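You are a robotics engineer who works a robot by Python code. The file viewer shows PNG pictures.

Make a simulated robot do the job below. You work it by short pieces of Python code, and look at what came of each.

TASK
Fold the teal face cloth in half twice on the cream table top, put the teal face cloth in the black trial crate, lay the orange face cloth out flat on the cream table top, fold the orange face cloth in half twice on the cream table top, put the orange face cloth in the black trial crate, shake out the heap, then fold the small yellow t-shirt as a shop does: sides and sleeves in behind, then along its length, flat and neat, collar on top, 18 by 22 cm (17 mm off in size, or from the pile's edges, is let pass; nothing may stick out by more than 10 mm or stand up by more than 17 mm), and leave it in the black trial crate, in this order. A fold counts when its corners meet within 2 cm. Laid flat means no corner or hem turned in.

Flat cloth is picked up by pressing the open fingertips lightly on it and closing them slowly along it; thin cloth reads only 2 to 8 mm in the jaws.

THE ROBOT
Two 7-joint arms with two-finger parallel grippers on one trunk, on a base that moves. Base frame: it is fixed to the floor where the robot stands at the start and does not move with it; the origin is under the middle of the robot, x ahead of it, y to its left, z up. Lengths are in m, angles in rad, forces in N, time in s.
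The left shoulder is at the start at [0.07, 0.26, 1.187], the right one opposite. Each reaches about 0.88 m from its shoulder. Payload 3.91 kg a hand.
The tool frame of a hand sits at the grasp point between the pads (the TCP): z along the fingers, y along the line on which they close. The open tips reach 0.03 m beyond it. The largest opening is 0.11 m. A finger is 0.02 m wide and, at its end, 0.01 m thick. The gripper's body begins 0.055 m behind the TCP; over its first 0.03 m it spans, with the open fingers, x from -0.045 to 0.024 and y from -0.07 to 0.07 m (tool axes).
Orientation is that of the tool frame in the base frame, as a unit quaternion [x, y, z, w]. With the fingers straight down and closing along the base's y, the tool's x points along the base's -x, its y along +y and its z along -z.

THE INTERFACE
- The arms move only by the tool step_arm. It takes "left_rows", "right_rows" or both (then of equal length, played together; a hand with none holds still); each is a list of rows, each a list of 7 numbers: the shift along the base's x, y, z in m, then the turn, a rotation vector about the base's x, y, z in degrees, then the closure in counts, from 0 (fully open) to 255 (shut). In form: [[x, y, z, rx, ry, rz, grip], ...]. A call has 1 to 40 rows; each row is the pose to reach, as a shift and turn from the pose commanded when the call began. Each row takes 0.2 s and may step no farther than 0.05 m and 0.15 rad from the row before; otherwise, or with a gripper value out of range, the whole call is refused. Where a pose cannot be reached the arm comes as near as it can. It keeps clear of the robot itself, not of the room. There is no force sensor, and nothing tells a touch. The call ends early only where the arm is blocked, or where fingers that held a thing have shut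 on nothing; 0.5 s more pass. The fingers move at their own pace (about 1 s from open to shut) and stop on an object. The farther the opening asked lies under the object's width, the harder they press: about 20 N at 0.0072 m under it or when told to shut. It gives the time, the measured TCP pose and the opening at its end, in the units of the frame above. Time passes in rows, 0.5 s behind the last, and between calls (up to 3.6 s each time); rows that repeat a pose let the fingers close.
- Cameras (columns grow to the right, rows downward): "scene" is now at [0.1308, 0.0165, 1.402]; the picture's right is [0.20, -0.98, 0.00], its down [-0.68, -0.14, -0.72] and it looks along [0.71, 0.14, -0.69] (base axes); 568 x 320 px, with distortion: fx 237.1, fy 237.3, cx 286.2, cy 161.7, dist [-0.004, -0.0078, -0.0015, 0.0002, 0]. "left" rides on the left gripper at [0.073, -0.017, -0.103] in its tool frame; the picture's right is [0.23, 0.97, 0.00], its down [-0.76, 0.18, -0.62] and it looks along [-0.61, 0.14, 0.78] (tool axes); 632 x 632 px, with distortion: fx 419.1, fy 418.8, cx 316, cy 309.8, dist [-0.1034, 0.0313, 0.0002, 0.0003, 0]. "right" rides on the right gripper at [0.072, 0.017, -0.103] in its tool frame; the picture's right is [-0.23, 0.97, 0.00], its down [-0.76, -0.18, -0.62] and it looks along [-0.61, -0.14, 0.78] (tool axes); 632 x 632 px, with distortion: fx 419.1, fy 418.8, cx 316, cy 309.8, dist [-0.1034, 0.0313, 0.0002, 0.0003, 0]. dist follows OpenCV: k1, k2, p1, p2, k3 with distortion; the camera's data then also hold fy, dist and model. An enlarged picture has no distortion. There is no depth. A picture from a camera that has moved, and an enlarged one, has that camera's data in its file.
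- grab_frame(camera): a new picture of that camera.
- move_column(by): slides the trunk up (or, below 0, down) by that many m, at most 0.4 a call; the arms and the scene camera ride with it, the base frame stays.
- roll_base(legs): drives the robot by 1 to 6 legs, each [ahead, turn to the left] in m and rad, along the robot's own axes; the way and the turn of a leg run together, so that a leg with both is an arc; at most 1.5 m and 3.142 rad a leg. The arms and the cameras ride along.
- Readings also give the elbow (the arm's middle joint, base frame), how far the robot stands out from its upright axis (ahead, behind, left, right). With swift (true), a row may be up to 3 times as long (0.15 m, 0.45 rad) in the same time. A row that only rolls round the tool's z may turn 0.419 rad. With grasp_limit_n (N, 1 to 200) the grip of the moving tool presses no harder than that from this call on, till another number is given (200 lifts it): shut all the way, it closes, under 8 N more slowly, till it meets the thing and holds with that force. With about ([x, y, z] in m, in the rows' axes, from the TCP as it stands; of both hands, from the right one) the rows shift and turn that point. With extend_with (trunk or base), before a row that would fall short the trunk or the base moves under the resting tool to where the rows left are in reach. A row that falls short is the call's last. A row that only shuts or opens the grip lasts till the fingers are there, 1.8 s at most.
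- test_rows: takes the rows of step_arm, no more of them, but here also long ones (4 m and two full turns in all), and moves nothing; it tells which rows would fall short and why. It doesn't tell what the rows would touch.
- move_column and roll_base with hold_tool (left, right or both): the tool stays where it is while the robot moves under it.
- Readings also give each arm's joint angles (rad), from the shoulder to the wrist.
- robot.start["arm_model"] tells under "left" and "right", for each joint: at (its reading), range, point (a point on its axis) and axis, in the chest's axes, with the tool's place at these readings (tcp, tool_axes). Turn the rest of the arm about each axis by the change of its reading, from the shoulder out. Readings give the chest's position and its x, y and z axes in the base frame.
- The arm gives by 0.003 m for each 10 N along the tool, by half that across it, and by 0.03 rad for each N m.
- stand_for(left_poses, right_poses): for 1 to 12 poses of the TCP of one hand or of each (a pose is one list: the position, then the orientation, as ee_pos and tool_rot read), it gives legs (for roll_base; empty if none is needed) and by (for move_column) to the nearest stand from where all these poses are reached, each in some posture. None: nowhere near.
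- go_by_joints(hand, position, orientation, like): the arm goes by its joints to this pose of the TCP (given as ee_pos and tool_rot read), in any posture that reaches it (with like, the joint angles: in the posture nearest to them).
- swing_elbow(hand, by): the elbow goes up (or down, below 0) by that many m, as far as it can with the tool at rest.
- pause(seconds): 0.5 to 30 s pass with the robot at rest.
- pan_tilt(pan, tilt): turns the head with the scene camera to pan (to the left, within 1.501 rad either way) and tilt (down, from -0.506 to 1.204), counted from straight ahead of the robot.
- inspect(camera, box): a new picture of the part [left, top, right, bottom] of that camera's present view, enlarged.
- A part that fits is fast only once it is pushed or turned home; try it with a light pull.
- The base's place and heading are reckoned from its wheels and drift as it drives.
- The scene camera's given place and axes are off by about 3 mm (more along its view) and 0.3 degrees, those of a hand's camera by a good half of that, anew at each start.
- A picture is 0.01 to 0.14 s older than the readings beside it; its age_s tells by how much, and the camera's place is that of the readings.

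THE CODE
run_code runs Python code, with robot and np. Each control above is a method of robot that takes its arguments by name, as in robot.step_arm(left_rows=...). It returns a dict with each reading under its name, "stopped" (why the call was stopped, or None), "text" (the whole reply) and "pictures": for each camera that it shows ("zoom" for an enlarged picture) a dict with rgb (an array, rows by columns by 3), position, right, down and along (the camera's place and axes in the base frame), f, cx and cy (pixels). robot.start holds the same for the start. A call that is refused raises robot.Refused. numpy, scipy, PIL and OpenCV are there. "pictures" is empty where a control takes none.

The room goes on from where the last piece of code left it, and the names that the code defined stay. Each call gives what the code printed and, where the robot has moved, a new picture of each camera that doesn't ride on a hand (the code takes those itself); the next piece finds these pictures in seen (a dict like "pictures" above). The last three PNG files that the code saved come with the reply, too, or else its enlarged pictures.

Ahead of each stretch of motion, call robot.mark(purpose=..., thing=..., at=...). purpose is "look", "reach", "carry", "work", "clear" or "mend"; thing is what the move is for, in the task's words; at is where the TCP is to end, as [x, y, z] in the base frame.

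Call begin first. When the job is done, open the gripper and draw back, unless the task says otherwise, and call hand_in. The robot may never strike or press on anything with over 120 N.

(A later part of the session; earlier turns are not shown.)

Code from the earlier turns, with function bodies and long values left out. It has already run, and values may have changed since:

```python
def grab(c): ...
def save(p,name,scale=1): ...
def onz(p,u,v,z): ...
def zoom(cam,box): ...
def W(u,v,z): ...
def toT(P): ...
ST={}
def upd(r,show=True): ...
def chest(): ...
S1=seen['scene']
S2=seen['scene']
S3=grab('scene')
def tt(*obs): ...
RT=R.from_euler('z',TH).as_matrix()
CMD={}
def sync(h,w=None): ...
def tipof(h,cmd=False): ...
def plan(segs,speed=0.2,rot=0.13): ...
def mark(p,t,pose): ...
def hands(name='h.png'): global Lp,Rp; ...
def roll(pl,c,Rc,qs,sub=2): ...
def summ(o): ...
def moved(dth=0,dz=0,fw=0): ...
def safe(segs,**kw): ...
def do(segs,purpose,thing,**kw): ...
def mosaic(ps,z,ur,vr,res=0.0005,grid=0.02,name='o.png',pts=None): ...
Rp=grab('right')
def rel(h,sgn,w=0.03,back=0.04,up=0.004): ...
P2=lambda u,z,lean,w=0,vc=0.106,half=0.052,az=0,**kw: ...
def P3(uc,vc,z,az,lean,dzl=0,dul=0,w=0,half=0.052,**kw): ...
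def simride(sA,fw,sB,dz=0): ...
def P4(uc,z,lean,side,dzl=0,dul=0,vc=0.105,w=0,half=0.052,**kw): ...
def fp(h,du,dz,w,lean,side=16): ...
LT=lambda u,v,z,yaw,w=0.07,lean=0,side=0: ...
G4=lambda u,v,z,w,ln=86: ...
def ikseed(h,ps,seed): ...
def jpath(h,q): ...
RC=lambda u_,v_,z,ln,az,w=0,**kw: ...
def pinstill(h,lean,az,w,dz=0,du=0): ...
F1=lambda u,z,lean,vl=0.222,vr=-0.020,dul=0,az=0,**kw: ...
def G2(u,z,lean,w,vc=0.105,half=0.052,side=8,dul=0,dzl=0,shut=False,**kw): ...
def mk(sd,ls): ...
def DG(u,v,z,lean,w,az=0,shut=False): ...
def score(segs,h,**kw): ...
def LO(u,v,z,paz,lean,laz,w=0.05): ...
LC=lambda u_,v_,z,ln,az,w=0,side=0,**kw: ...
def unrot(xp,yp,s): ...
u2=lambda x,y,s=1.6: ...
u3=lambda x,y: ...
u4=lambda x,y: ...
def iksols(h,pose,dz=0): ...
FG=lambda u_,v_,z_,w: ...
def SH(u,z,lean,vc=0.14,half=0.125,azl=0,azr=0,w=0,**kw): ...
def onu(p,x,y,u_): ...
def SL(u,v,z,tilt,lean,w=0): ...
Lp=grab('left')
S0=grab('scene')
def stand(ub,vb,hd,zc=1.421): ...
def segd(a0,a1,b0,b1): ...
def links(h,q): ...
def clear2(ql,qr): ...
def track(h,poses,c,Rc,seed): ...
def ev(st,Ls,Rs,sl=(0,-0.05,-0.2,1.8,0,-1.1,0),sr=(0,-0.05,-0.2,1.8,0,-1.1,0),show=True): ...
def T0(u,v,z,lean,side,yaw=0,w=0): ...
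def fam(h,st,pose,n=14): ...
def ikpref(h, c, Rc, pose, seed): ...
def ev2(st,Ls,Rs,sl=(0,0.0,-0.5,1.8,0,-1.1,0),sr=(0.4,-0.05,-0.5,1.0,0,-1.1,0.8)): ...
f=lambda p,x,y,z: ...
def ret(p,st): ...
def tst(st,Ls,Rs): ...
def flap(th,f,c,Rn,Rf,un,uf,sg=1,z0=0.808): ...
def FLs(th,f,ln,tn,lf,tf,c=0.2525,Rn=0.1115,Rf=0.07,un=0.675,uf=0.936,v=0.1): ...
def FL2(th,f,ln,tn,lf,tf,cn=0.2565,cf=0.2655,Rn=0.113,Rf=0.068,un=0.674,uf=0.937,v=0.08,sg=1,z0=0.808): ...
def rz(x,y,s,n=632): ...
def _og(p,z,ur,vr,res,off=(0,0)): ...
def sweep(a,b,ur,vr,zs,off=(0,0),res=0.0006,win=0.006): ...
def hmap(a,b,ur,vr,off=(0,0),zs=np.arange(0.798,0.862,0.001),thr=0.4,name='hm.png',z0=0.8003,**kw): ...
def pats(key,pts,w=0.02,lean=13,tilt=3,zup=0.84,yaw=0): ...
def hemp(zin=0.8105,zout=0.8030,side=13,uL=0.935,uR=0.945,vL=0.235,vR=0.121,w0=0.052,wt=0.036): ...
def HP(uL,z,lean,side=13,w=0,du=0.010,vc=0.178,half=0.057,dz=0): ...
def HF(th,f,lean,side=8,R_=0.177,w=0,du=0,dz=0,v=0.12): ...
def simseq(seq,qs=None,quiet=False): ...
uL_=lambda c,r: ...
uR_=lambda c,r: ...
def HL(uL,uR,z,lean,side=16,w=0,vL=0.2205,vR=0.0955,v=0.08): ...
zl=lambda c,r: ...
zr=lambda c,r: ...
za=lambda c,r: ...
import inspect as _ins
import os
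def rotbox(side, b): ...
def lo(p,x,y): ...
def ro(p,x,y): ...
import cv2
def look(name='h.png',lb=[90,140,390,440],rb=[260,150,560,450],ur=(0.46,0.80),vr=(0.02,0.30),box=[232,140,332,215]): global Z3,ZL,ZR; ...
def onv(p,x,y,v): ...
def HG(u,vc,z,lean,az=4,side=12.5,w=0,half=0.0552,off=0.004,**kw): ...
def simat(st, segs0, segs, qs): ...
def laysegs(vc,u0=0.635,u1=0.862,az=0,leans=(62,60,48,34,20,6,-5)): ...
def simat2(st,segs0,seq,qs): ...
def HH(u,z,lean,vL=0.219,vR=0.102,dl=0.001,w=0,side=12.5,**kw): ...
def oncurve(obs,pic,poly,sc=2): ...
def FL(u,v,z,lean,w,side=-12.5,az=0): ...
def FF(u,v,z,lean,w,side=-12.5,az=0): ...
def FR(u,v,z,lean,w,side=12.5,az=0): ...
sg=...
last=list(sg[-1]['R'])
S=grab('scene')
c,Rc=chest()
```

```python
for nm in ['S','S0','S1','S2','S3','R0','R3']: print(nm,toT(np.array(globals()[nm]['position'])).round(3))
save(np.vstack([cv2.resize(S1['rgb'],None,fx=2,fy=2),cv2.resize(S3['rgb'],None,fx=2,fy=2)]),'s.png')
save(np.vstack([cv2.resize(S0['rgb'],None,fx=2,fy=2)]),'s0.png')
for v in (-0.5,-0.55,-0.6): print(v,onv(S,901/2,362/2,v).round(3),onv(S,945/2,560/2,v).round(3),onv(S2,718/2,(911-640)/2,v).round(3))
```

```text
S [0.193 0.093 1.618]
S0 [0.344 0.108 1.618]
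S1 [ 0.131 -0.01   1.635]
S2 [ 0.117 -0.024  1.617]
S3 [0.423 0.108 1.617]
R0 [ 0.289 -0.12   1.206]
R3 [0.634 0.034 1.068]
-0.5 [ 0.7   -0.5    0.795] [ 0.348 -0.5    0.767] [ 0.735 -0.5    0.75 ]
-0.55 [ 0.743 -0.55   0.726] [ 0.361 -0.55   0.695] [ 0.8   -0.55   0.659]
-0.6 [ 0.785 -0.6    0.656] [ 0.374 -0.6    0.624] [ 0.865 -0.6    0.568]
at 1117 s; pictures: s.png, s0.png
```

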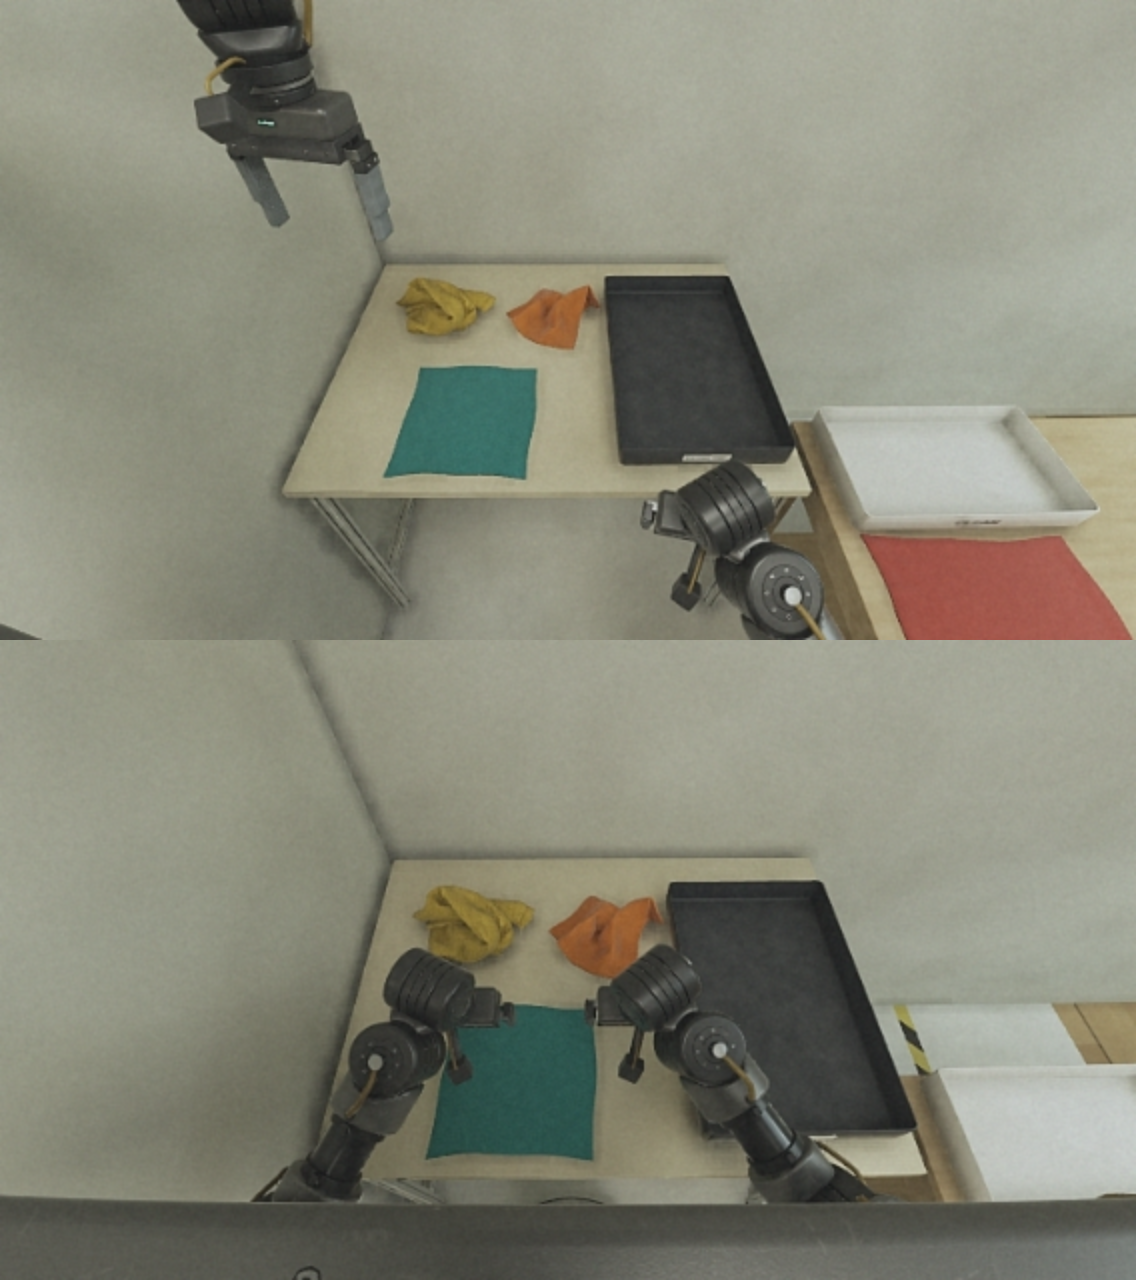

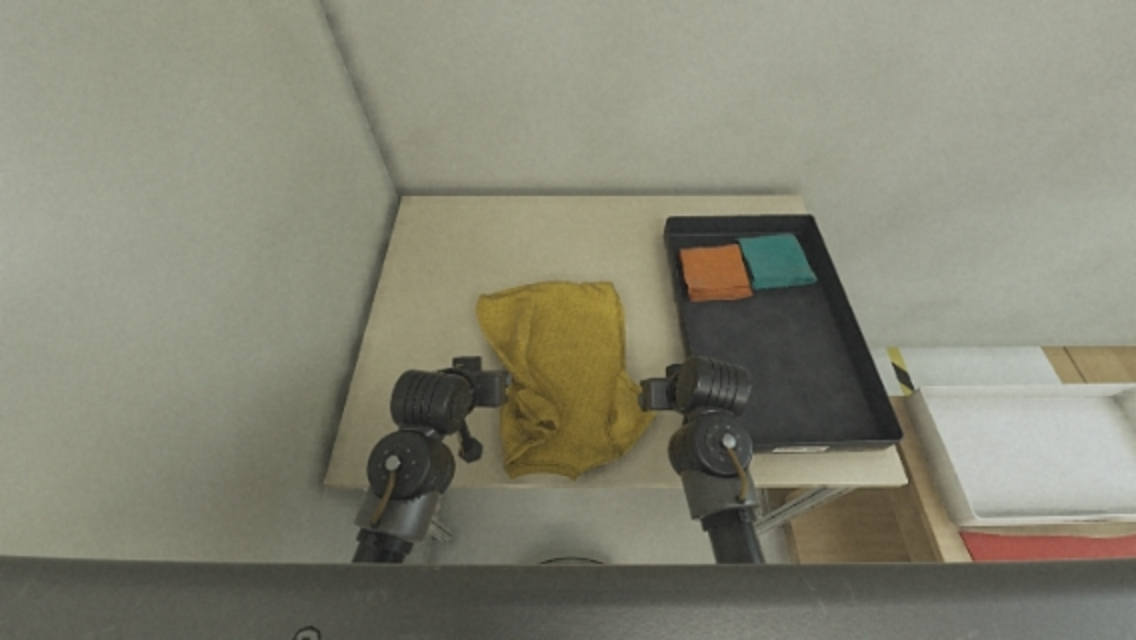

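```python
o={'S':(S,929/2,351/2),'S0':(S0,919/2,386/2),'S1':(S1,820/2,407/2),'S2':(S2,738/2,251/2),'S3':(S3,937/2,427/2)}
for a,b in [('S','S0'),('S1','S3'),('S','S3'),('S1','S0'),('S','S1')]: print(a,b,tt(o[a],o[b]))
print('red corner',tt((S,951/2,486/2),(S0,960/2,532/2)),tt((S1,861/2,535/2),(S0,960/2,532/2)))
```

```text
S S0 (array([ 0.699, -0.522,  0.844]), array([0.002, 0.002]))
S1 S3 (array([ 0.699, -0.508,  0.854]), array([0.001, 0.001]))
S S3 (array([ 0.709, -0.533,  0.828]), array([0.003, 0.003]))
S1 S0 (array([ 0.685, -0.497,  0.873]), array([0., 0.]))
S S1 (array([ 0.659, -0.474,  0.908]), array([0.001, 0.001]))
red corner (array([ 0.461, -0.52 ,  0.799]), array([0.001, 0.001])) (array([ 0.457, -0.499,  0.825]), array([0.001, 0.001]))
at 1117 s; pictures: none, as the robot has not moved
```

```python
for z in (0.0,0.1,0.2): print('shelf edge z',z,toT(onz(S,790/2,490/2,z)).round(3),toT(onz(S,797/2,558/2,z)).round(3),toT(onz(S0,790/2,525/2,z)).round(3))
print('bench top edge',[toT(onz(S,x/2,y/2,0.79)).round(3) for x,y in [(901,362),(945,560)]],toT(onz(S2,865/2,550/2,0.79)).round(3))
from scipy.optimize import fsolve
def drive(p,legs):
    x,y,th=p;out=[]
    for a,t in legs:
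        for i in range(50):
            x+=a/50*np.cos(th+t/100);y+=a/50*np.sin(th+t/100);th+=t/50;out.append((x,y,th))
    return np.array(out)
p0=(0.074,0.078,np.radians(6.56));tgt=np.array([0.15,-0.155,np.radians(-5)])
f=lambda x:drive(p0,[(0.04,x[0]),(x[1],0),(0.04,x[2])])[-1]-tgt
x=fsolve(f,[-1.4,0.2,1.2]);legs=[[0.04,float(x[0])],[float(x[1]),0.0],[0.04,float(x[2])]];print(legs)
G_=dict(half=0.0635,off=0.005)
liftseg=[HG(0.549,0.1525,0.835,78,az=0,v=0.08,**G_),HG(0.578,0.153,0.895,70,az=0,v=0.12,**G_),HG(0.615,0.153,0.955,60,az=0,v=0.12,**G_),HG(0.625,0.153,1.0,56,az=0,v=0.12,**G_),HG(0.565,0.115,1.085,62,az=8,v=0.15,**G_)]
qs=simseq([liftseg])
def laysegs(vc,u0=0.632,u1=0.848,az=0,leans=(60,52,44,34,22,8,-4)):
    return [HG(u0,vc,1.03,leans[0],az,13,v=0.15,**G_),HG(u0+0.012,vc,0.975,leans[1],az,13,v=0.1,**G_),HG(u0+0.075,vc,0.958,leans[2],az,13.5,v=0.1,**G_),HG(u0+0.135,vc,0.93,leans[3],az,14,v=0.1,**G_),
            HG(u0+0.183,vc,0.893,leans[4],az,14.5,v=0.1,**G_),HG(u1-0.008,vc,0.858,leans[5],az,15,v=0.1,**G_),HG(u1,vc,0.828,leans[6],az,15,v=0.08,**G_)]
ls=laysegs(-0.245)
simat2(stand(0.15,-0.155,-5),liftseg,ls[:3]+[0.18]+ls[3:],qs);
```

```text
shelf edge z 0.0 [ 0.653 -0.581  0.   ] [ 0.447 -0.577  0.   ] [ 0.608 -0.591  0.   ]
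shelf edge z 0.1 [ 0.625 -0.54   0.1  ] [ 0.431 -0.535  0.1  ] [ 0.591 -0.548  0.1  ]
shelf edge z 0.2 [ 0.596 -0.498  0.2  ] [ 0.415 -0.494  0.2  ] [ 0.575 -0.505  0.2  ]
bench top edge [array([ 0.703, -0.504,  0.79 ]), array([ 0.344, -0.484,  0.79 ])] [ 0.122 -0.501  0.79 ]
[[0.04, -1.570547930584555], [0.186069681180651, 0.0], [0.04, 1.3687878690540103]]
   l q2min 0.04 elb v 0.343..0.463 q5 0.15..1.30 q6 -1.02..0.19 q7 -2.09..-0.97 emax 0.0002 end [ 0.151  0.041 -1.044  2.17   1.298 -0.936 -2.091]
   r q2min -0.01 elb v -0.225..-0.136 q5 0.87..1.15 q6 -1.03..0.08 q7 -1.88..-1.00 emax 0.0002 end [ 0.175  0.238 -1.044  2.26   1.152 -1.028 -1.883]
arrive tips [array([ 0.645, -0.155,  1.084]), array([ 0.632, -0.282,  1.086])]
 l [ 0.12  0.02 -1.11  1.98  1.22 -0.82 -1.86] e0.0000 elb [0.3  0.07 1.05] r [ 0.26  0.55 -1.17  2.16  0.7  -0.95 -1.17] e0.0002 elb [ 0.28 -0.6   1.1 ]
 l [ 0.15  0.07 -1.06  1.84  1.02 -0.94 -1.59] e0.0001 elb [0.31 0.09 1.05] r [ 0.34  0.58 -1.17  2.02  0.35 -0.98 -0.77] e0.0003 elb [ 0.3  -0.61  1.11]
 l [ 0.23  0.03 -0.81  1.69  0.54 -1.09 -1.29] e0.0002 elb [0.35 0.08 1.06] r [ 0.49  0.51 -0.98  1.8  -0.33 -0.95 -0.27] e0.0002 elb [ 0.36 -0.6   1.13]
base [ 0.329 -0.171  1.421] [array([-0.  ,  0.07, -1.24,  2.05,  1.44, -0.94, -1.91]), array([ 0.12,  0.55, -1.28,  2.22,  0.83, -1.08, -1.23])]
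 l [ 0.09  0.1  -1.    1.91  0.93 -1.24 -1.49] e0.0002 elb [0.47 0.09 1.04] r [ 0.34  0.54 -0.97  2.02 -0.55 -1.12 -0.04] e0.0003 elb [ 0.49 -0.62  1.11]
 l [ 0.05 -0.16 -0.46  1.69  0.36 -1.33 -1.47] e0.0003 elb [0.46 0.01 1.05] r [ 0.49  0.39 -0.83  1.68 -1.05 -0.94  0.25] e0.0003 elb [ 0.55 -0.58  1.11]
 l [ 0.2  -0.29 -0.19  1.4   0.25 -1.44 -1.53] e0.0000 elb [ 0.51 -0.04  1.07] r [ 0.64  0.26 -0.81  1.25 -1.23 -0.77  0.25] e0.0001 elb [ 0.61 -0.53  1.14]
 l [ 0.37 -0.32 -0.03  1.09  0.21 -1.49 -1.54] e0.0000 elb [ 0.57 -0.05  1.1 ] r [ 0.79  0.12 -0.84  0.74 -1.25 -0.62  0.1 ] e0.0003 elb [ 0.66 -0.48  1.17]
at 1117 s; pictures: none, as the robot has not moved
```

```python
for leans,vcs in [((78,70,60,56,62),(0.1525,0.153,0.153,0.153,0.115)),((80,75,67,62,62),(0.1525,0.151,0.147,0.14,0.11)),((80,77,70,64,62),(0.1525,0.150,0.143,0.135,0.11))]:
    pts=[(0.549,0.835),(0.578,0.895),(0.615,0.955),(0.625,1.0),(0.565,1.085)]
    liftseg=[HG(u,vc_,z,ln,az=a,v=vv,**G_) for (u,z),vc_,ln,a,vv in zip(pts,vcs,leans,(0,0,0,2,8),(0.08,0.12,0.12,0.12,0.15))]
    o=roll(plan(liftseg),*moved());print([round(r[2][1],3) for r in o['left']]);summ(o)
```

```text
[np.float64(0.395), np.float64(0.404), np.float64(0.419), np.float64(0.432), np.float64(0.441), np.float64(0.447), np.float64(0.451), np.float64(0.454), np.float64(0.457), np.float64(0.457), np.float64(0.456), np.float64(0.455), np.float64(0.444), np.float64(0.423), np.float64(0.386), np.float64(0.343)]
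   l q2min 0.04 elb v 0.343..0.457 q5 0.25..1.30 q6 -1.02..0.19 q7 -2.09..-1.03 emax 0.0002 end [ 0.153  0.042 -1.046  2.17   1.3   -0.936 -2.091]
   r q2min -0.01 elb v -0.223..-0.136 q5 0.85..1.15 q6 -1.03..0.08 q7 -1.89..-1.00 emax 0.0002 end [ 0.17   0.233 -1.035  2.26   1.147 -1.028 -1.888]
[np.float64(0.392), np.float64(0.398), np.float64(0.412), np.float64(0.424), np.float64(0.433), np.float64(0.438), np.float64(0.442), np.float64(0.445), np.float64(0.448), np.float64(0.446), np.float64(0.443), np.float64(0.439), np.float64(0.425), np.float64(0.402), np.float64(0.368), np.float64(0.322)]
   l q2min -0.01 elb v 0.322..0.448 q5 0.42..1.22 q6 -0.94..0.22 q7 -2.12..-1.09 emax 0.0003 end [ 0.098 -0.01  -0.976  2.164  1.223 -0.918 -2.118]
   r q2min -0.02 elb v -0.235..-0.131 q5 0.86..1.12 q6 -1.03..0.11 q7 -1.87..-0.99 emax 0.0003 end [ 0.158  0.245 -1.017  2.269  1.115 -1.031 -1.868]
[np.float64(0.392), np.float64(0.398), np.float64(0.411), np.float64(0.421), np.float64(0.429), np.float64(0.434), np.float64(0.438), np.float64(0.44), np.float64(0.442), np.float64(0.44), np.float64(0.437), np.float64(0.433), np.float64(0.42), np.float64(0.398), np.float64(0.365), np.float64(0.319)]
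   l q2min -0.02 elb v 0.319..0.442 q5 0.46..1.20 q6 -0.92..0.22 q7 -2.12..-1.09 emax 0.0003 end [ 0.085 -0.019 -0.959  2.165  1.203 -0.915 -2.122]
   r q2min -0.02 elb v -0.238..-0.131 q5 0.87..1.12 q6 -1.03..0.11 q7 -1.87..-0.99 emax 0.0003 end [ 0.158  0.245 -1.018  2.269  1.115 -1.031 -1.867]
at 1117 s; pictures: none, as the robot has not moved
```

```python
leans,vcs=(80,75,67,62,62),(0.1525,0.151,0.147,0.14,0.11)
liftseg=[HG(u,vc_,z,ln,az=a,v=vv,**G_) for (u,z),vc_,ln,a,vv in zip(pts,vcs,leans,(0,0,0,2,8),(0.08,0.12,0.12,0.12,0.13))]
if do(liftseg,'carry','small yellow t-shirt'):
    hands('_h.png');os.remove('_h.png');save(np.hstack([np.rot90(Lp['rgb'],1),np.rot90(Rp['rgb'],-1)]),'h.png')
    Z3=zoom('scene',[222,100,342,200]);save(Z3,'z.png',2)
```

```text
l q2min -0.01 elb v 0.322..0.448 q5 0.42..1.22 q6 -0.94..0.22 q7 -2.12..-1.09 emax 0.0003 end [ 0.095 -0.01  -0.972  2.164  1.216 -0.917 -2.115]
   r q2min -0.02 elb v -0.235..-0.131 q5 0.86..1.11 q6 -1.03..0.11 q7 -1.87..-0.99 emax 0.0002 end [ 0.157  0.244 -1.016  2.269  1.115 -1.031 -1.869]
17 rows: every row is in reach
l tcpT [0.5293, 0.1752, 1.0989] w 0.0084 elbT [0.16  0.311 1.046] q [0.065, -0.038, -0.942, 2.176, 1.197, -0.909, -2.157]
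r tcpT [0.5452, 0.0354, 1.1008] w 0.0087 elbT [ 0.253 -0.227  1.054] q [0.154, 0.239, -1.019, 2.279, 1.141, -1.028, -1.895]
t 1121.1 base [0.0565, 0.0913, 0.316] chest [0.0565, 0.0925, 1.4206] out [0.5, 0.28, 0.33, 0.4]
l tip [0.5558, 0.1724, 1.0852] err [-2.5 -0.8  1.3]
r tip [0.57, 0.0454, 1.0871] err [-1.7 -1.4  0.9]
at 1122 s; pictures: scene, h.png, z.png
```

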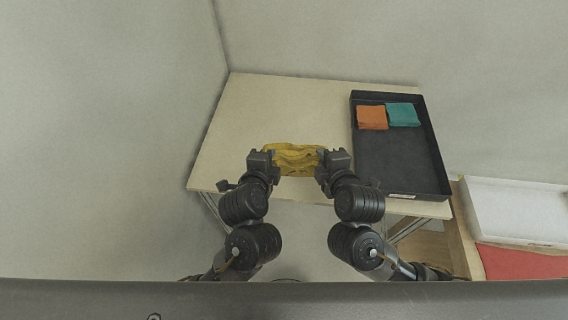

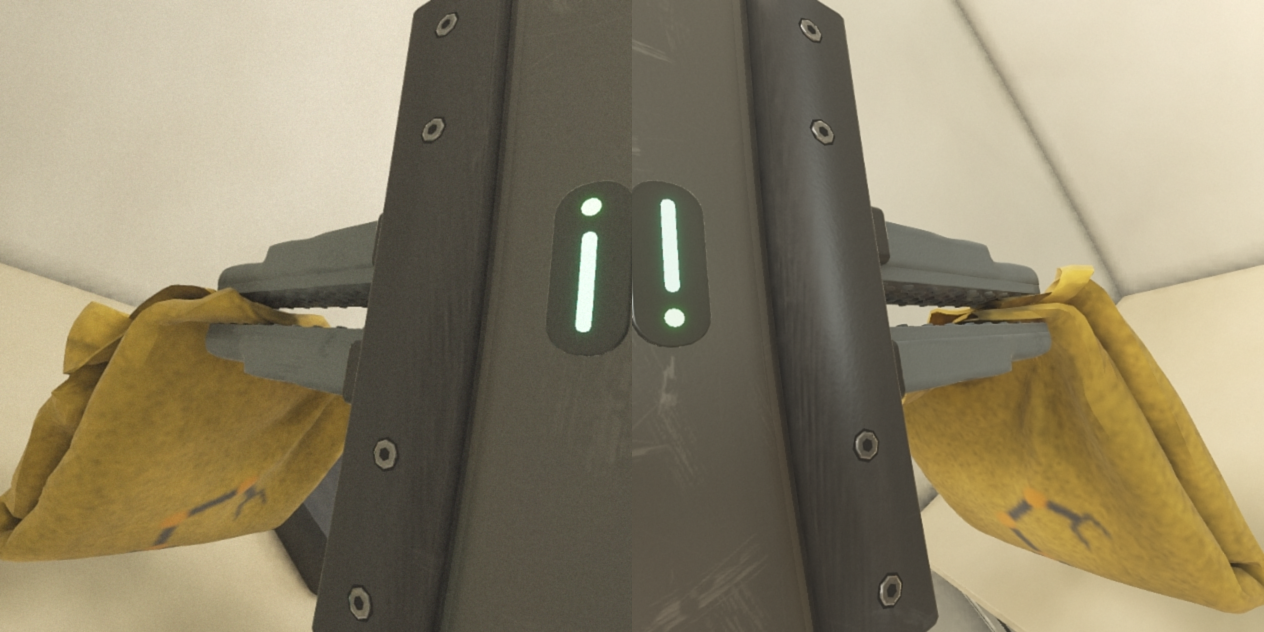

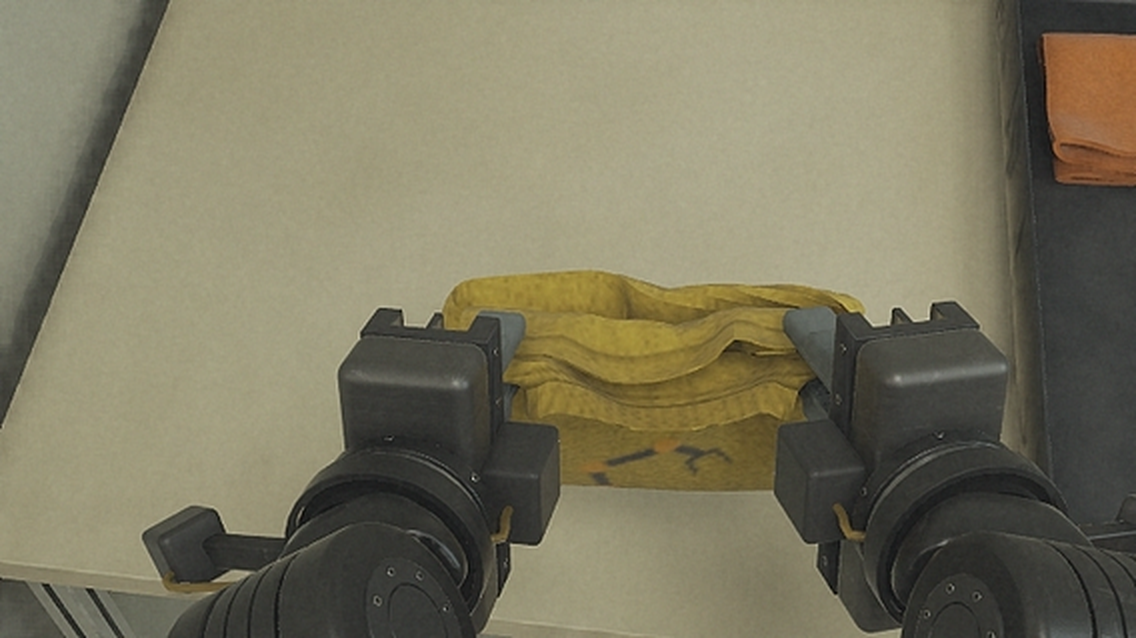

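```python
robot.mark(purpose='carry',thing='small yellow t-shirt',at=[float(x) for x in W(0.62,-0.155,1.10)])
r=upd(robot.roll_base(legs=legs));sync('left');sync('right')
print(toT(np.array([*ST['robot x, y, heading'][:2],0])),np.degrees(np.arctan2(*(RT.T@chest()[1])[[1,0],0])),tipof('left'),tipof('right'))
hands('_h.png');os.remove('_h.png');save(np.hstack([np.rot90(Lp['rgb'],1),np.rot90(Rp['rgb'],-1)]),'h.png')
S=grab('scene');save(S,'s.png',2)
```

```text
l tcpT [0.6118, -0.167, 1.0985] w 0.0081 elbT [0.286 0.054 1.046] q [0.065, -0.04, -0.941, 2.175, 1.194, -0.909, -2.154]
r tcpT [0.5933, -0.3053, 1.1005] w 0.0084 elbT [ 0.247 -0.491  1.054] q [0.154, 0.241, -1.019, 2.281, 1.136, -1.033, -1.899]
t 1130.7 base [0.1733, -0.116, 0.079] chest [0.1739, -0.1178, 1.4206] out [0.5, 0.28, 0.33, 0.41]
[ 0.146 -0.149  0.   ] -7.312752037402974 [ 0.637 -0.176  1.085] [ 0.62  -0.301  1.087]
at 1132 s; pictures: scene, h.png, s.png
```

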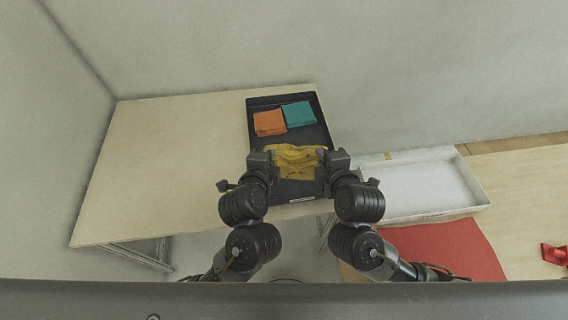

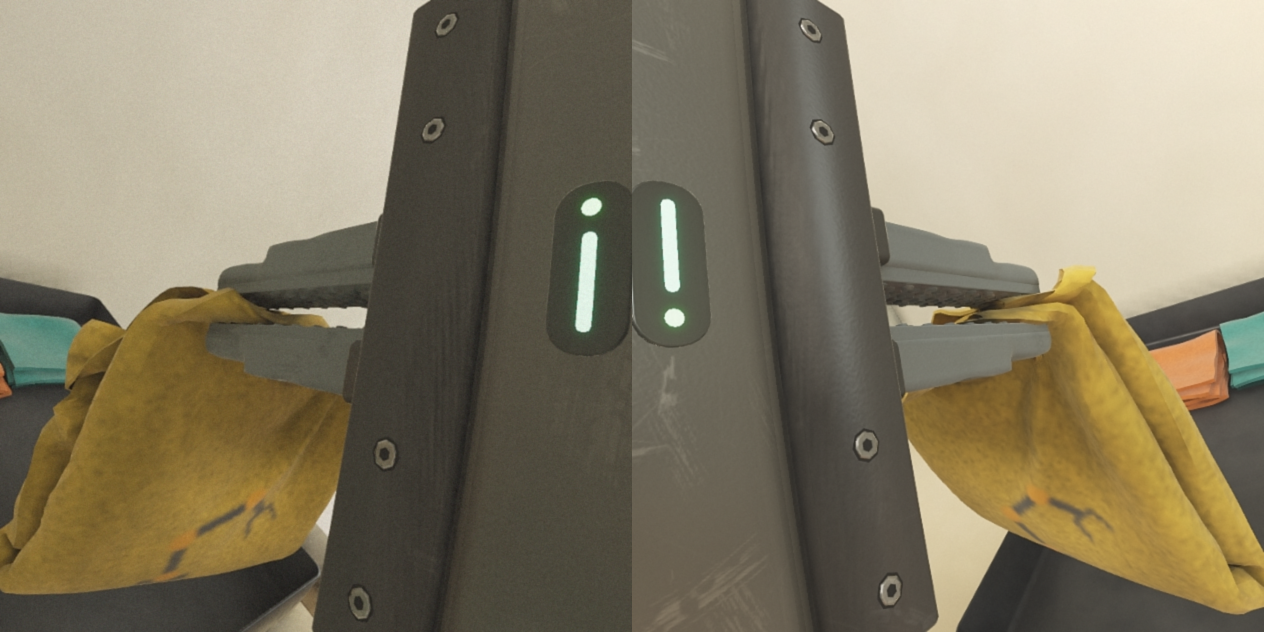

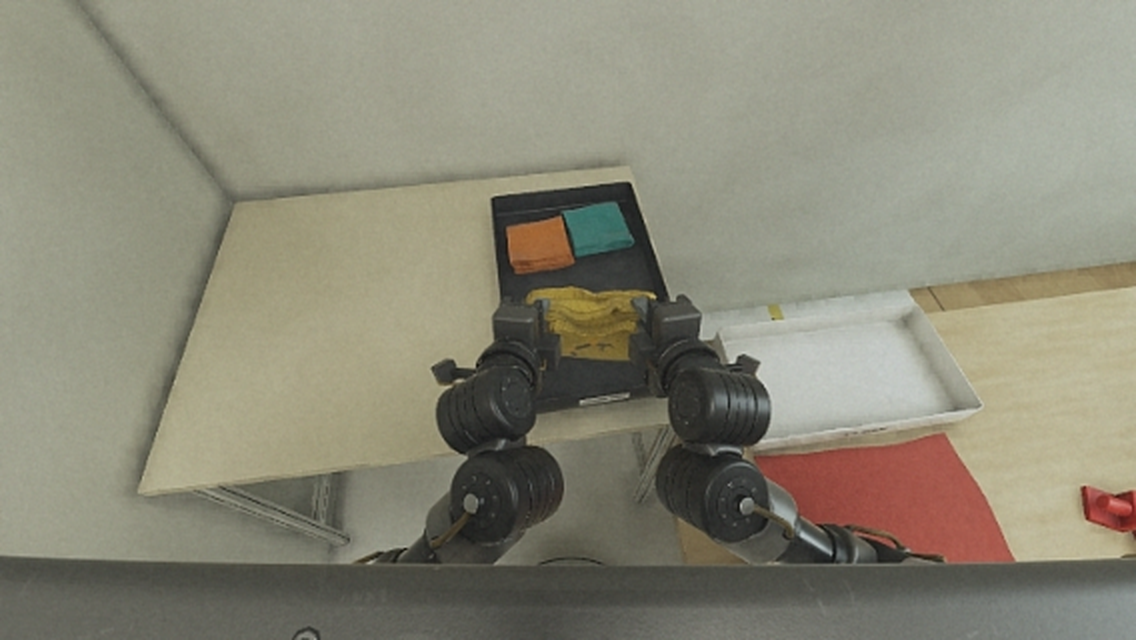

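```python
Zc=zoom('scene',[230,80,360,230]);mosaic([Zc],0.86,(0.52,1.16),(-0.5,-0.04),res=0.0008,name='o.png')
mosaic([Zc],0.805,(0.52,1.16),(-0.5,-0.04),res=0.0008,name='o2.png')
print('table near edge',[toT(onz(S,x/2,y/2,0.8)).round(3) for x,y in [(140,491),(430,455),(600,430)]])
print('dot1',tt(lo(Lp,183,541),ro(Rp,380,513)),'dot2',tt(lo(Lp,255,499),ro(Rp,405,495)))
print('Lbottom',tt(lo(Lp,3,590),ro(Rp,330,512)),'Rbottom',tt(lo(Lp,298,552),ro(Rp,605,612)))
Zh=zoom('scene',[255,135,335,190]);save(Zh,'z.png',2)
```

```text
table near edge [array([0.546, 0.534, 0.8  ]), array([0.548, 0.048, 0.8  ]), array([ 0.554, -0.253,  0.8  ])]
dot1 (array([ 0.632, -0.212,  0.966]), array([0.003, 0.003])) dot2 (array([ 0.627, -0.247,  0.988]), array([0.002, 0.002]))
Lbottom (array([ 0.647, -0.142,  0.945]), array([0.003, 0.003])) Rbottom (array([ 0.615, -0.323,  0.932]), array([0.004, 0.004]))
at 1132 s; pictures: o.png, o2.png, z.png
```

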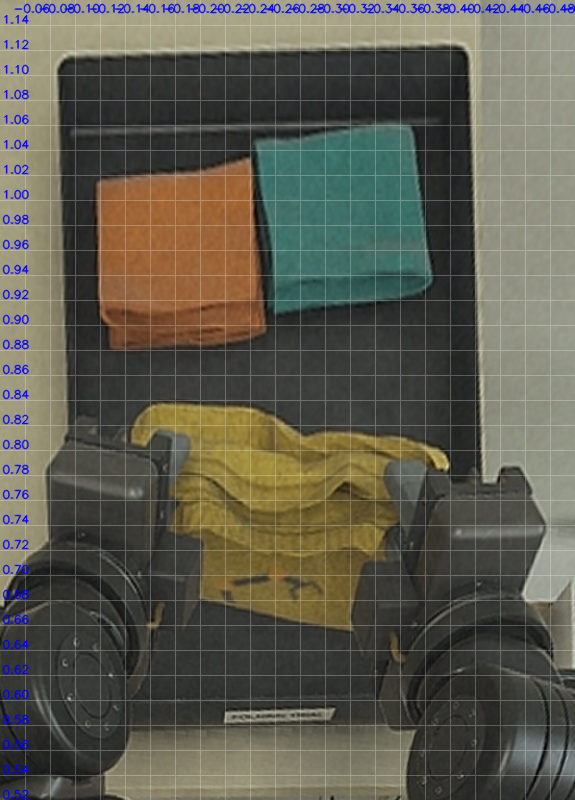

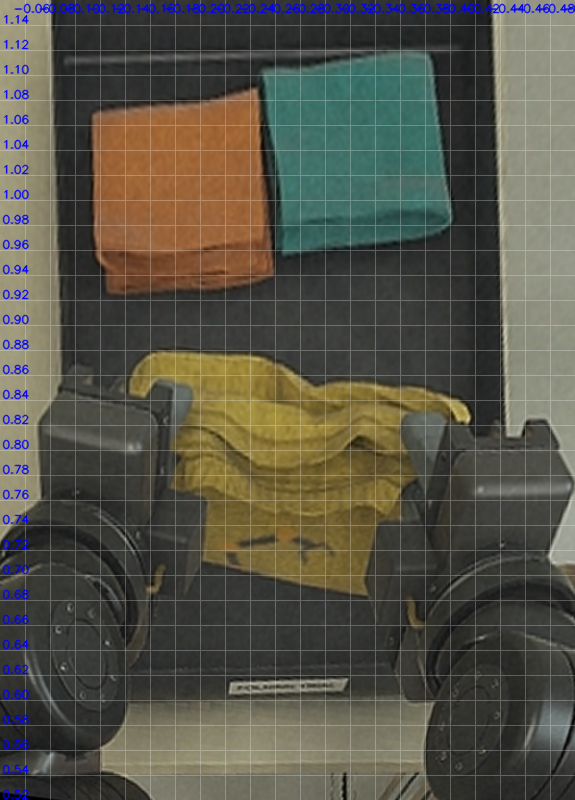

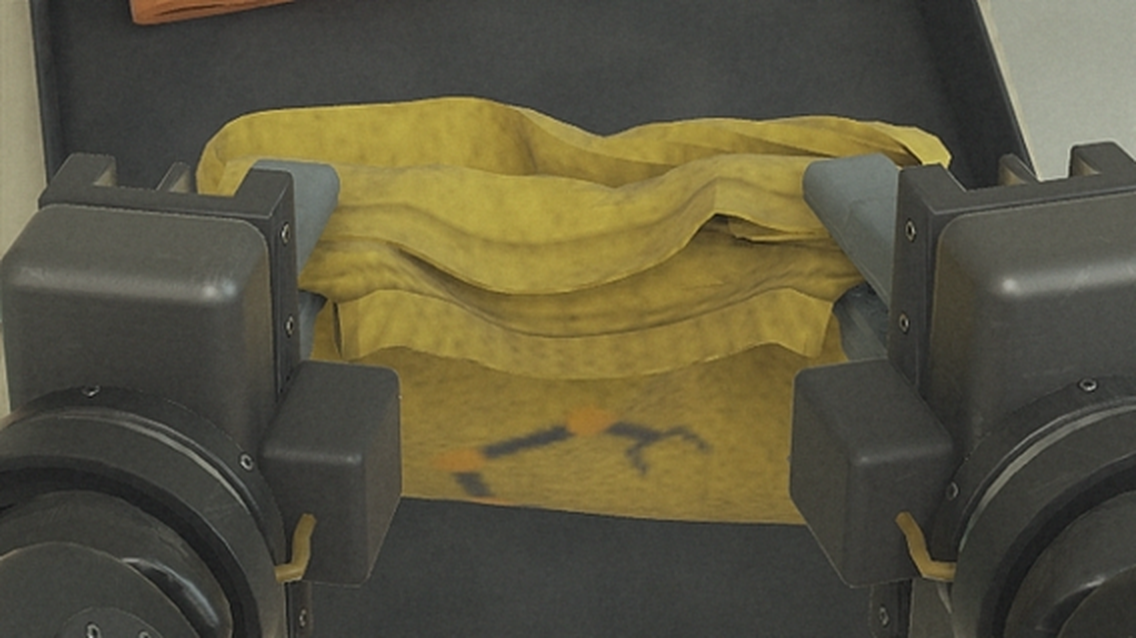

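```python
vc=-0.25
ls=[HG(0.640,vc,1.02,56,1,13,v=0.15,**G_),HG(0.652,vc,0.972,50,1,13,v=0.1,**G_),HG(0.71,vc,0.957,43,1,13.5,v=0.1,**G_),HG(0.772,vc,0.935,34,1,14,v=0.1,**G_),
    HG(0.810,vc,0.898,22,1,14.5,v=0.08,**G_),HG(0.833,vc,0.867,9,1,15,v=0.08,**G_),HG(0.849,vc,0.832,-5,1,15,v=0.06,**G_)]
simseq([ls[:4],('hold',0.185,4,0),ls[4:]])
print(safe(ls[:4]))
```

```text
l q2min -0.18 elb v 0.001..0.057 q5 0.29..1.18 q6 -1.13..-0.85 q7 -2.08..-1.41 emax 0.0001 end [ 0.308 -0.184 -0.375  1.429  0.292 -1.132 -1.411]
   r q2min 0.33 elb v -0.621..-0.547 q5 -0.73..0.89 q6 -1.06..-0.76 q7 -1.50..-0.13 emax 0.0003 end [ 0.706  0.326 -0.896  1.36  -0.733 -0.76  -0.128]
('hold', 0.185, 4, 0) base [ 0.331 -0.168  1.421]
   l q2min -0.17 elb v 0.006..0.086 q5 0.33..0.98 q6 -1.26..-1.15 q7 -1.49..-1.41 emax 0.0002 end [ 0.145  0.076 -1.071  1.871  0.983 -1.259 -1.489]
   r q2min 0.36 elb v -0.627..-0.557 q5 -0.76..-0.63 q6 -1.10..-0.80 q7 -0.09..0.06 emax 0.0002 end [ 0.341  0.588 -0.932  2.048 -0.631 -1.096  0.038]
   l q2min -0.35 elb v -0.054..0.072 q5 0.28..0.79 q6 -1.48..-1.28 q7 -1.56..-1.44 emax 0.0002 end [ 0.396 -0.355 -0.061  1.035  0.277 -1.479 -1.558]
   r q2min 0.17 elb v -0.618..-0.489 q5 -1.30..-0.80 q6 -1.05..-0.56 q7 0.16..0.36 emax 0.0002 end [ 0.811  0.172 -0.89   0.773 -1.29  -0.556  0.157]
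   l q2min -0.18 elb v 0.001..0.057 q5 0.29..1.18 q6 -1.13..-0.85 q7 -2.08..-1.41 emax 0.0001 end [ 0.308 -0.184 -0.375  1.429  0.292 -1.132 -1.411]
   r q2min 0.33 elb v -0.621..-0.547 q5 -0.73..0.89 q6 -1.06..-0.76 q7 -1.50..-0.13 emax 0.0003 end [ 0.706  0.326 -0.896  1.36  -0.733 -0.761 -0.128]
14 rows: every row is in reach
True
at 1132 s; pictures: scene
```

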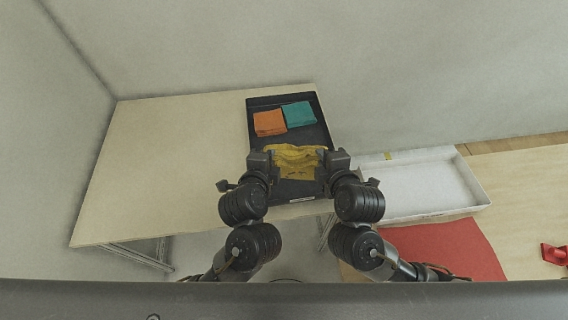

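```python
def hh(name='h.png'):
    hands('_h.png');os.remove('_h.png');save(np.hstack([np.rot90(Lp['rgb'],1),np.rot90(Rp['rgb'],-1)]),name)
if do(ls[:4],'carry','small yellow t-shirt'):
    hh();Zh=zoom('scene',[245,110,345,210]);save(Zh,'z.png',2)
```

```text
l q2min -0.18 elb v 0.001..0.057 q5 0.29..1.18 q6 -1.13..-0.85 q7 -2.08..-1.41 emax 0.0001 end [ 0.308 -0.184 -0.375  1.429  0.292 -1.132 -1.411]
   r q2min 0.33 elb v -0.621..-0.547 q5 -0.73..0.89 q6 -1.06..-0.76 q7 -1.50..-0.13 emax 0.0003 end [ 0.706  0.326 -0.896  1.36  -0.733 -0.761 -0.128]
14 rows: every row is in reach
l tcpT [0.757, -0.1781, 0.9562] w 0.0081 elbT [0.385 0.019 1.075] q [0.321, -0.133, -0.422, 1.433, 0.216, -1.136, -1.281]
r tcpT [0.7573, -0.3202, 0.9601] w 0.0084 elbT [ 0.42  -0.544  1.153] q [0.7, 0.318, -0.885, 1.353, -0.724, -0.768, -0.148]
t 1135.9 base [0.1734, -0.116, 0.079] chest [0.1739, -0.1173, 1.4205] out [0.66, 0.28, 0.32, 0.44]
l tip [0.7736, -0.185, 0.9322] err [ 1.3  1.4 -0.8]
r tip [0.7735, -0.3127, 0.936] err [ 1.8  0.8 -1.1]
at 1138 s; pictures: scene, h.png, z.png
```

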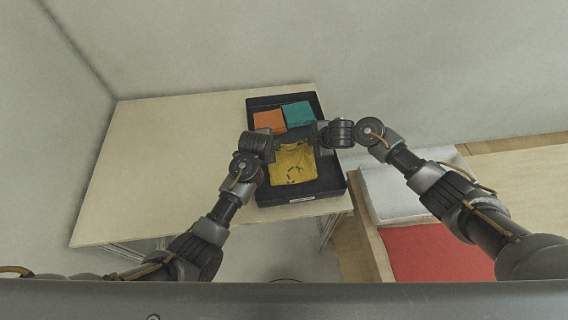

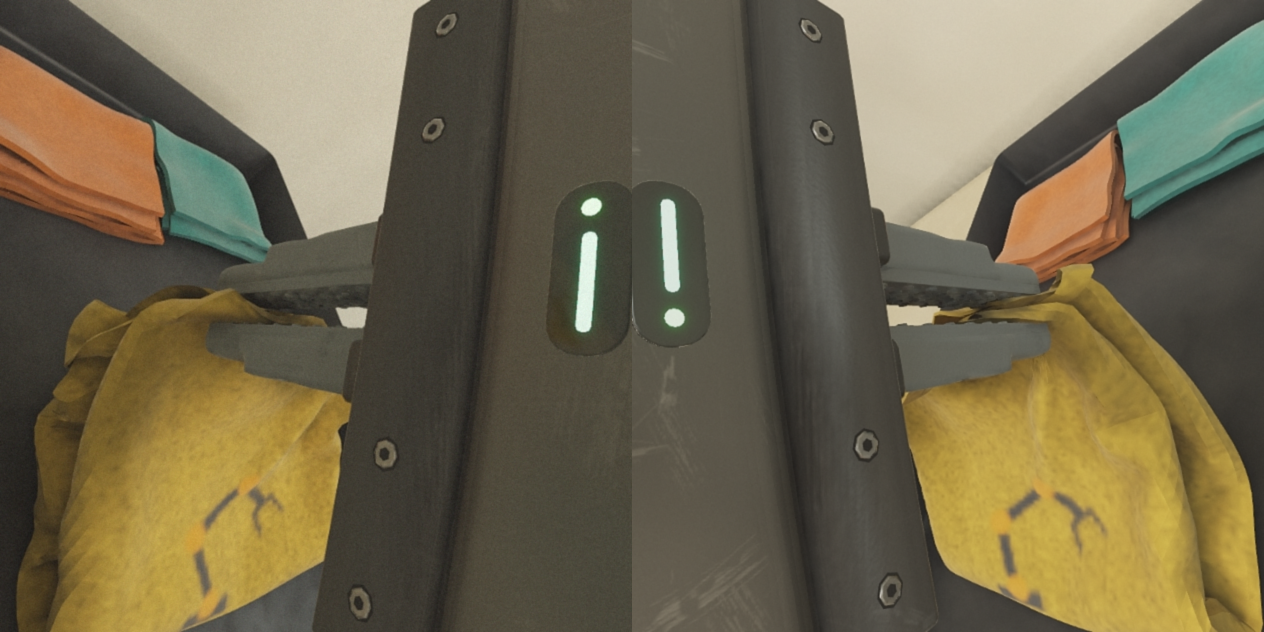

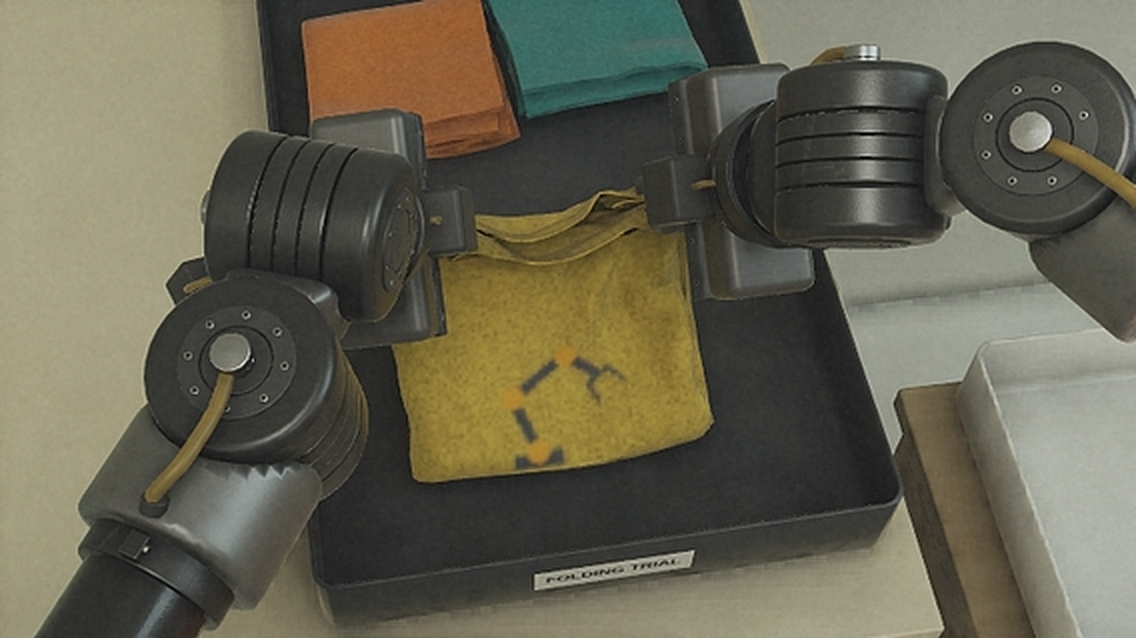

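```python
print('fold',[toT(onz(Zh,x/2,y/2,0.812)).round(3) for x,y in [(413,480),(560,470),(712,428)]])
mark('carry','small yellow t-shirt',CMD['left'])
r=upd(robot.roll_base(legs=[[0.185,0.07]],hold_tool='both'));print(tipof('left'),tipof('right'));sync('left');sync('right')
print(toT(np.array([*ST['robot x, y, heading'][:2],0])),np.degrees(np.arctan2(*(RT.T@chest()[1])[[1,0],0])))
hh();Zh=zoom('scene',[225,130,365,270]);save(Zh,'z.png',2)
```

```text
fold [array([ 0.68 , -0.161,  0.812]), array([ 0.675, -0.248,  0.812]), array([ 0.692, -0.344,  0.812])]
l tcpT [0.7524, -0.1805, 0.9569] w 0.0081 elbT [0.509 0.11  1.055] q [0.223, 0.152, -1.169, 1.876, 0.892, -1.302, -1.269]
r tcpT [0.7517, -0.3227, 0.9601] w 0.0084 elbT [ 0.496 -0.628  1.117] q [0.34, 0.583, -0.934, 2.039, -0.616, -1.096, 0.023]
t 1141.9 base [0.3514, -0.0996, 0.142] chest [0.3526, -0.0997, 1.421] out [0.46, 0.28, 0.36, 0.53]
[ 0.769 -0.187  0.933] [ 0.768 -0.315  0.936]
[ 0.324 -0.168  0.   ] -3.4904069362257464
at 1142 s; pictures: scene, h.png, z.png
```

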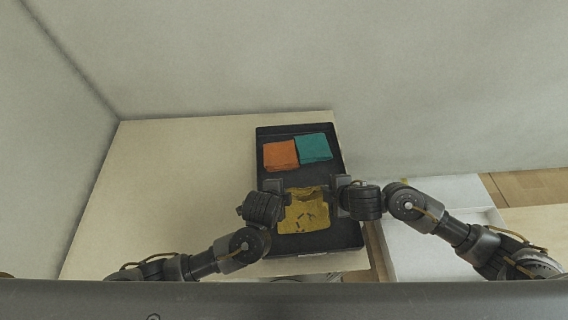

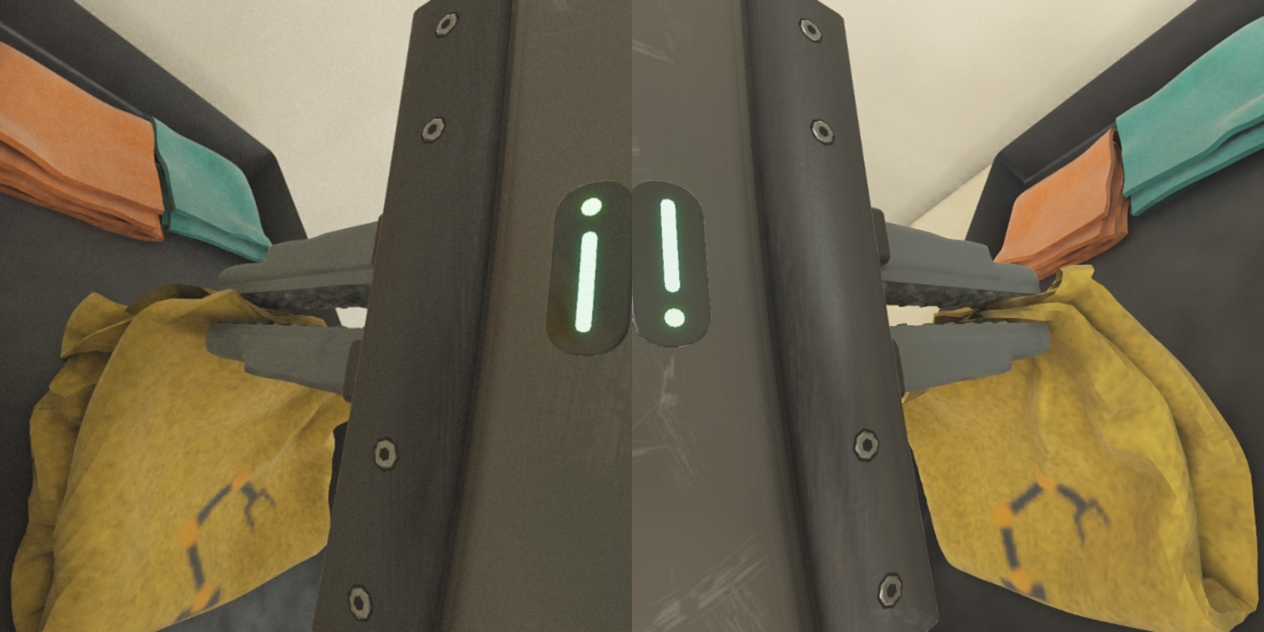

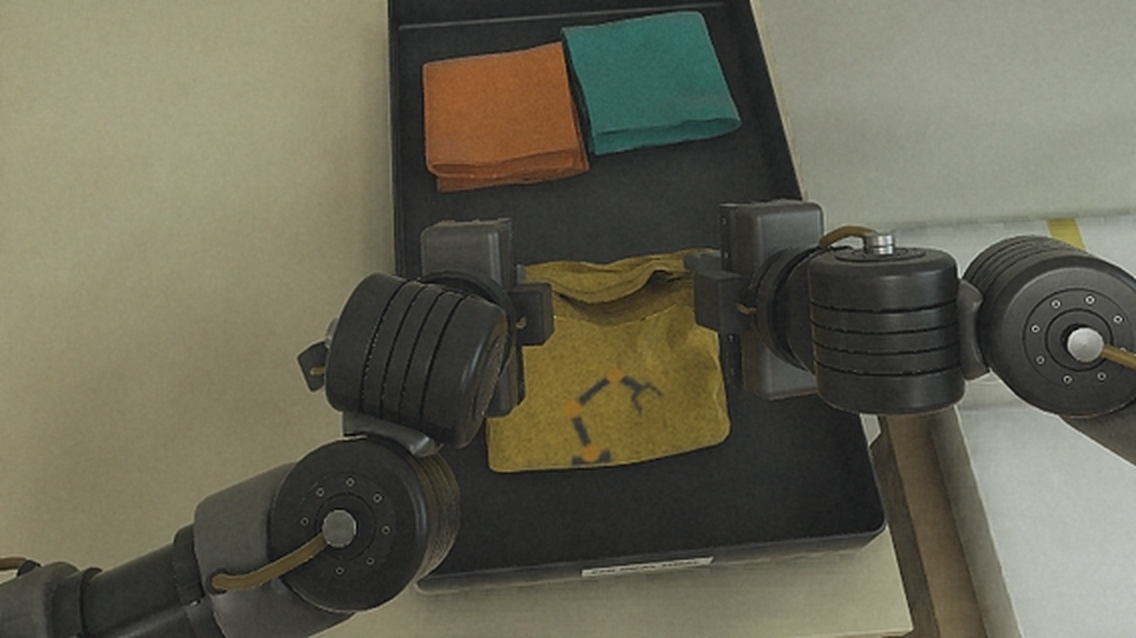

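```python
print('fold',[toT(onz(Zh,x/2,y/2,0.812)).round(3) for x,y in [(490,471),(620,466),(728,438)]])
print('orange',[toT(onz(Zh,x/2,y/2,0.807)).round(3) for x,y in [(438,191),(588,172)]],'teal',toT(onz(Zh,597/2,153/2,0.807)).round(3))
print('rim',[toT(onz(Zh,x/2,y/2,0.86)).round(3) for x,y in [(418,585),(885,528),(392,100),(778,100)]])
vc=-0.2515
def tail(u1,lean=-8):
    return [HG(u1-0.041,vc,0.898,22,1,14.5,v=0.08,**G_),HG(u1-0.017,vc,0.867,8,1,15,v=0.08,**G_),HG(u1,vc,0.835,lean,1,15,v=0.06,**G_)]
for ln in (-5,-12,-20): print(ln,safe(tail(0.852,ln)))
```

```text
fold [array([ 0.674, -0.162,  0.812]), array([ 0.672, -0.259,  0.812]), array([ 0.688, -0.343,  0.812])]
orange [array([ 0.921, -0.128,  0.807]), array([ 0.932, -0.26 ,  0.807])] teal [ 0.951 -0.269  0.807]
rim [array([ 0.589, -0.112,  0.86 ]), array([ 0.605, -0.43 ,  0.86 ]), array([ 0.982, -0.093,  0.86 ]), array([ 0.962, -0.424,  0.86 ])]
   l q2min -0.34 elb v -0.051..0.089 q5 0.16..0.66 q6 -1.49..-1.30 q7 -1.45..-1.26 emax 0.0002 end [ 0.415 -0.339 -0.046  1.017  0.155 -1.481 -1.449]
   r q2min 0.15 elb v -0.617..-0.483 q5 -1.29..-0.79 q6 -1.05..-0.55 q7 0.12..0.34 emax 0.0003 end [ 0.835  0.149 -0.884  0.709 -1.281 -0.551  0.117]
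11 rows: every row is in reach
-5 True
   l q2min -0.35 elb v -0.053..0.089 q5 0.15..0.66 q6 -1.53..-1.30 q7 -1.45..-1.26 emax 0.0002 end [ 0.515 -0.345  0.027  0.854  0.154 -1.525 -1.445]
   r q2min -0.04 elb v -0.617..-0.415 q5 -1.33..-0.79 q6 -1.05..-0.54 q7 -0.26..0.34 emax 0.0003 end [ 0.998 -0.044 -0.764  0.069 -1.208 -0.552 -0.255]
11 rows: every row is in reach
-12 True
   l q2min -0.35 elb v -0.054..0.089 q5 0.14..0.66 q6 -1.57..-1.30 q7 -1.44..-1.26 emax 0.0002 end [ 0.67  -0.336  0.129  0.569  0.142 -1.515 -1.43 ]
   r q2min -0.07 elb v -0.617..-0.418 q5 -1.36..-0.73 q6 -1.29..-0.43 q7 -0.88..0.34 emax 0.0003 end [ 0.914 -0.066  0.028  0.09  -0.734 -1.288 -0.876]
11 rows: every row is in reach
-20 True
at 1142 s; pictures: scene
```

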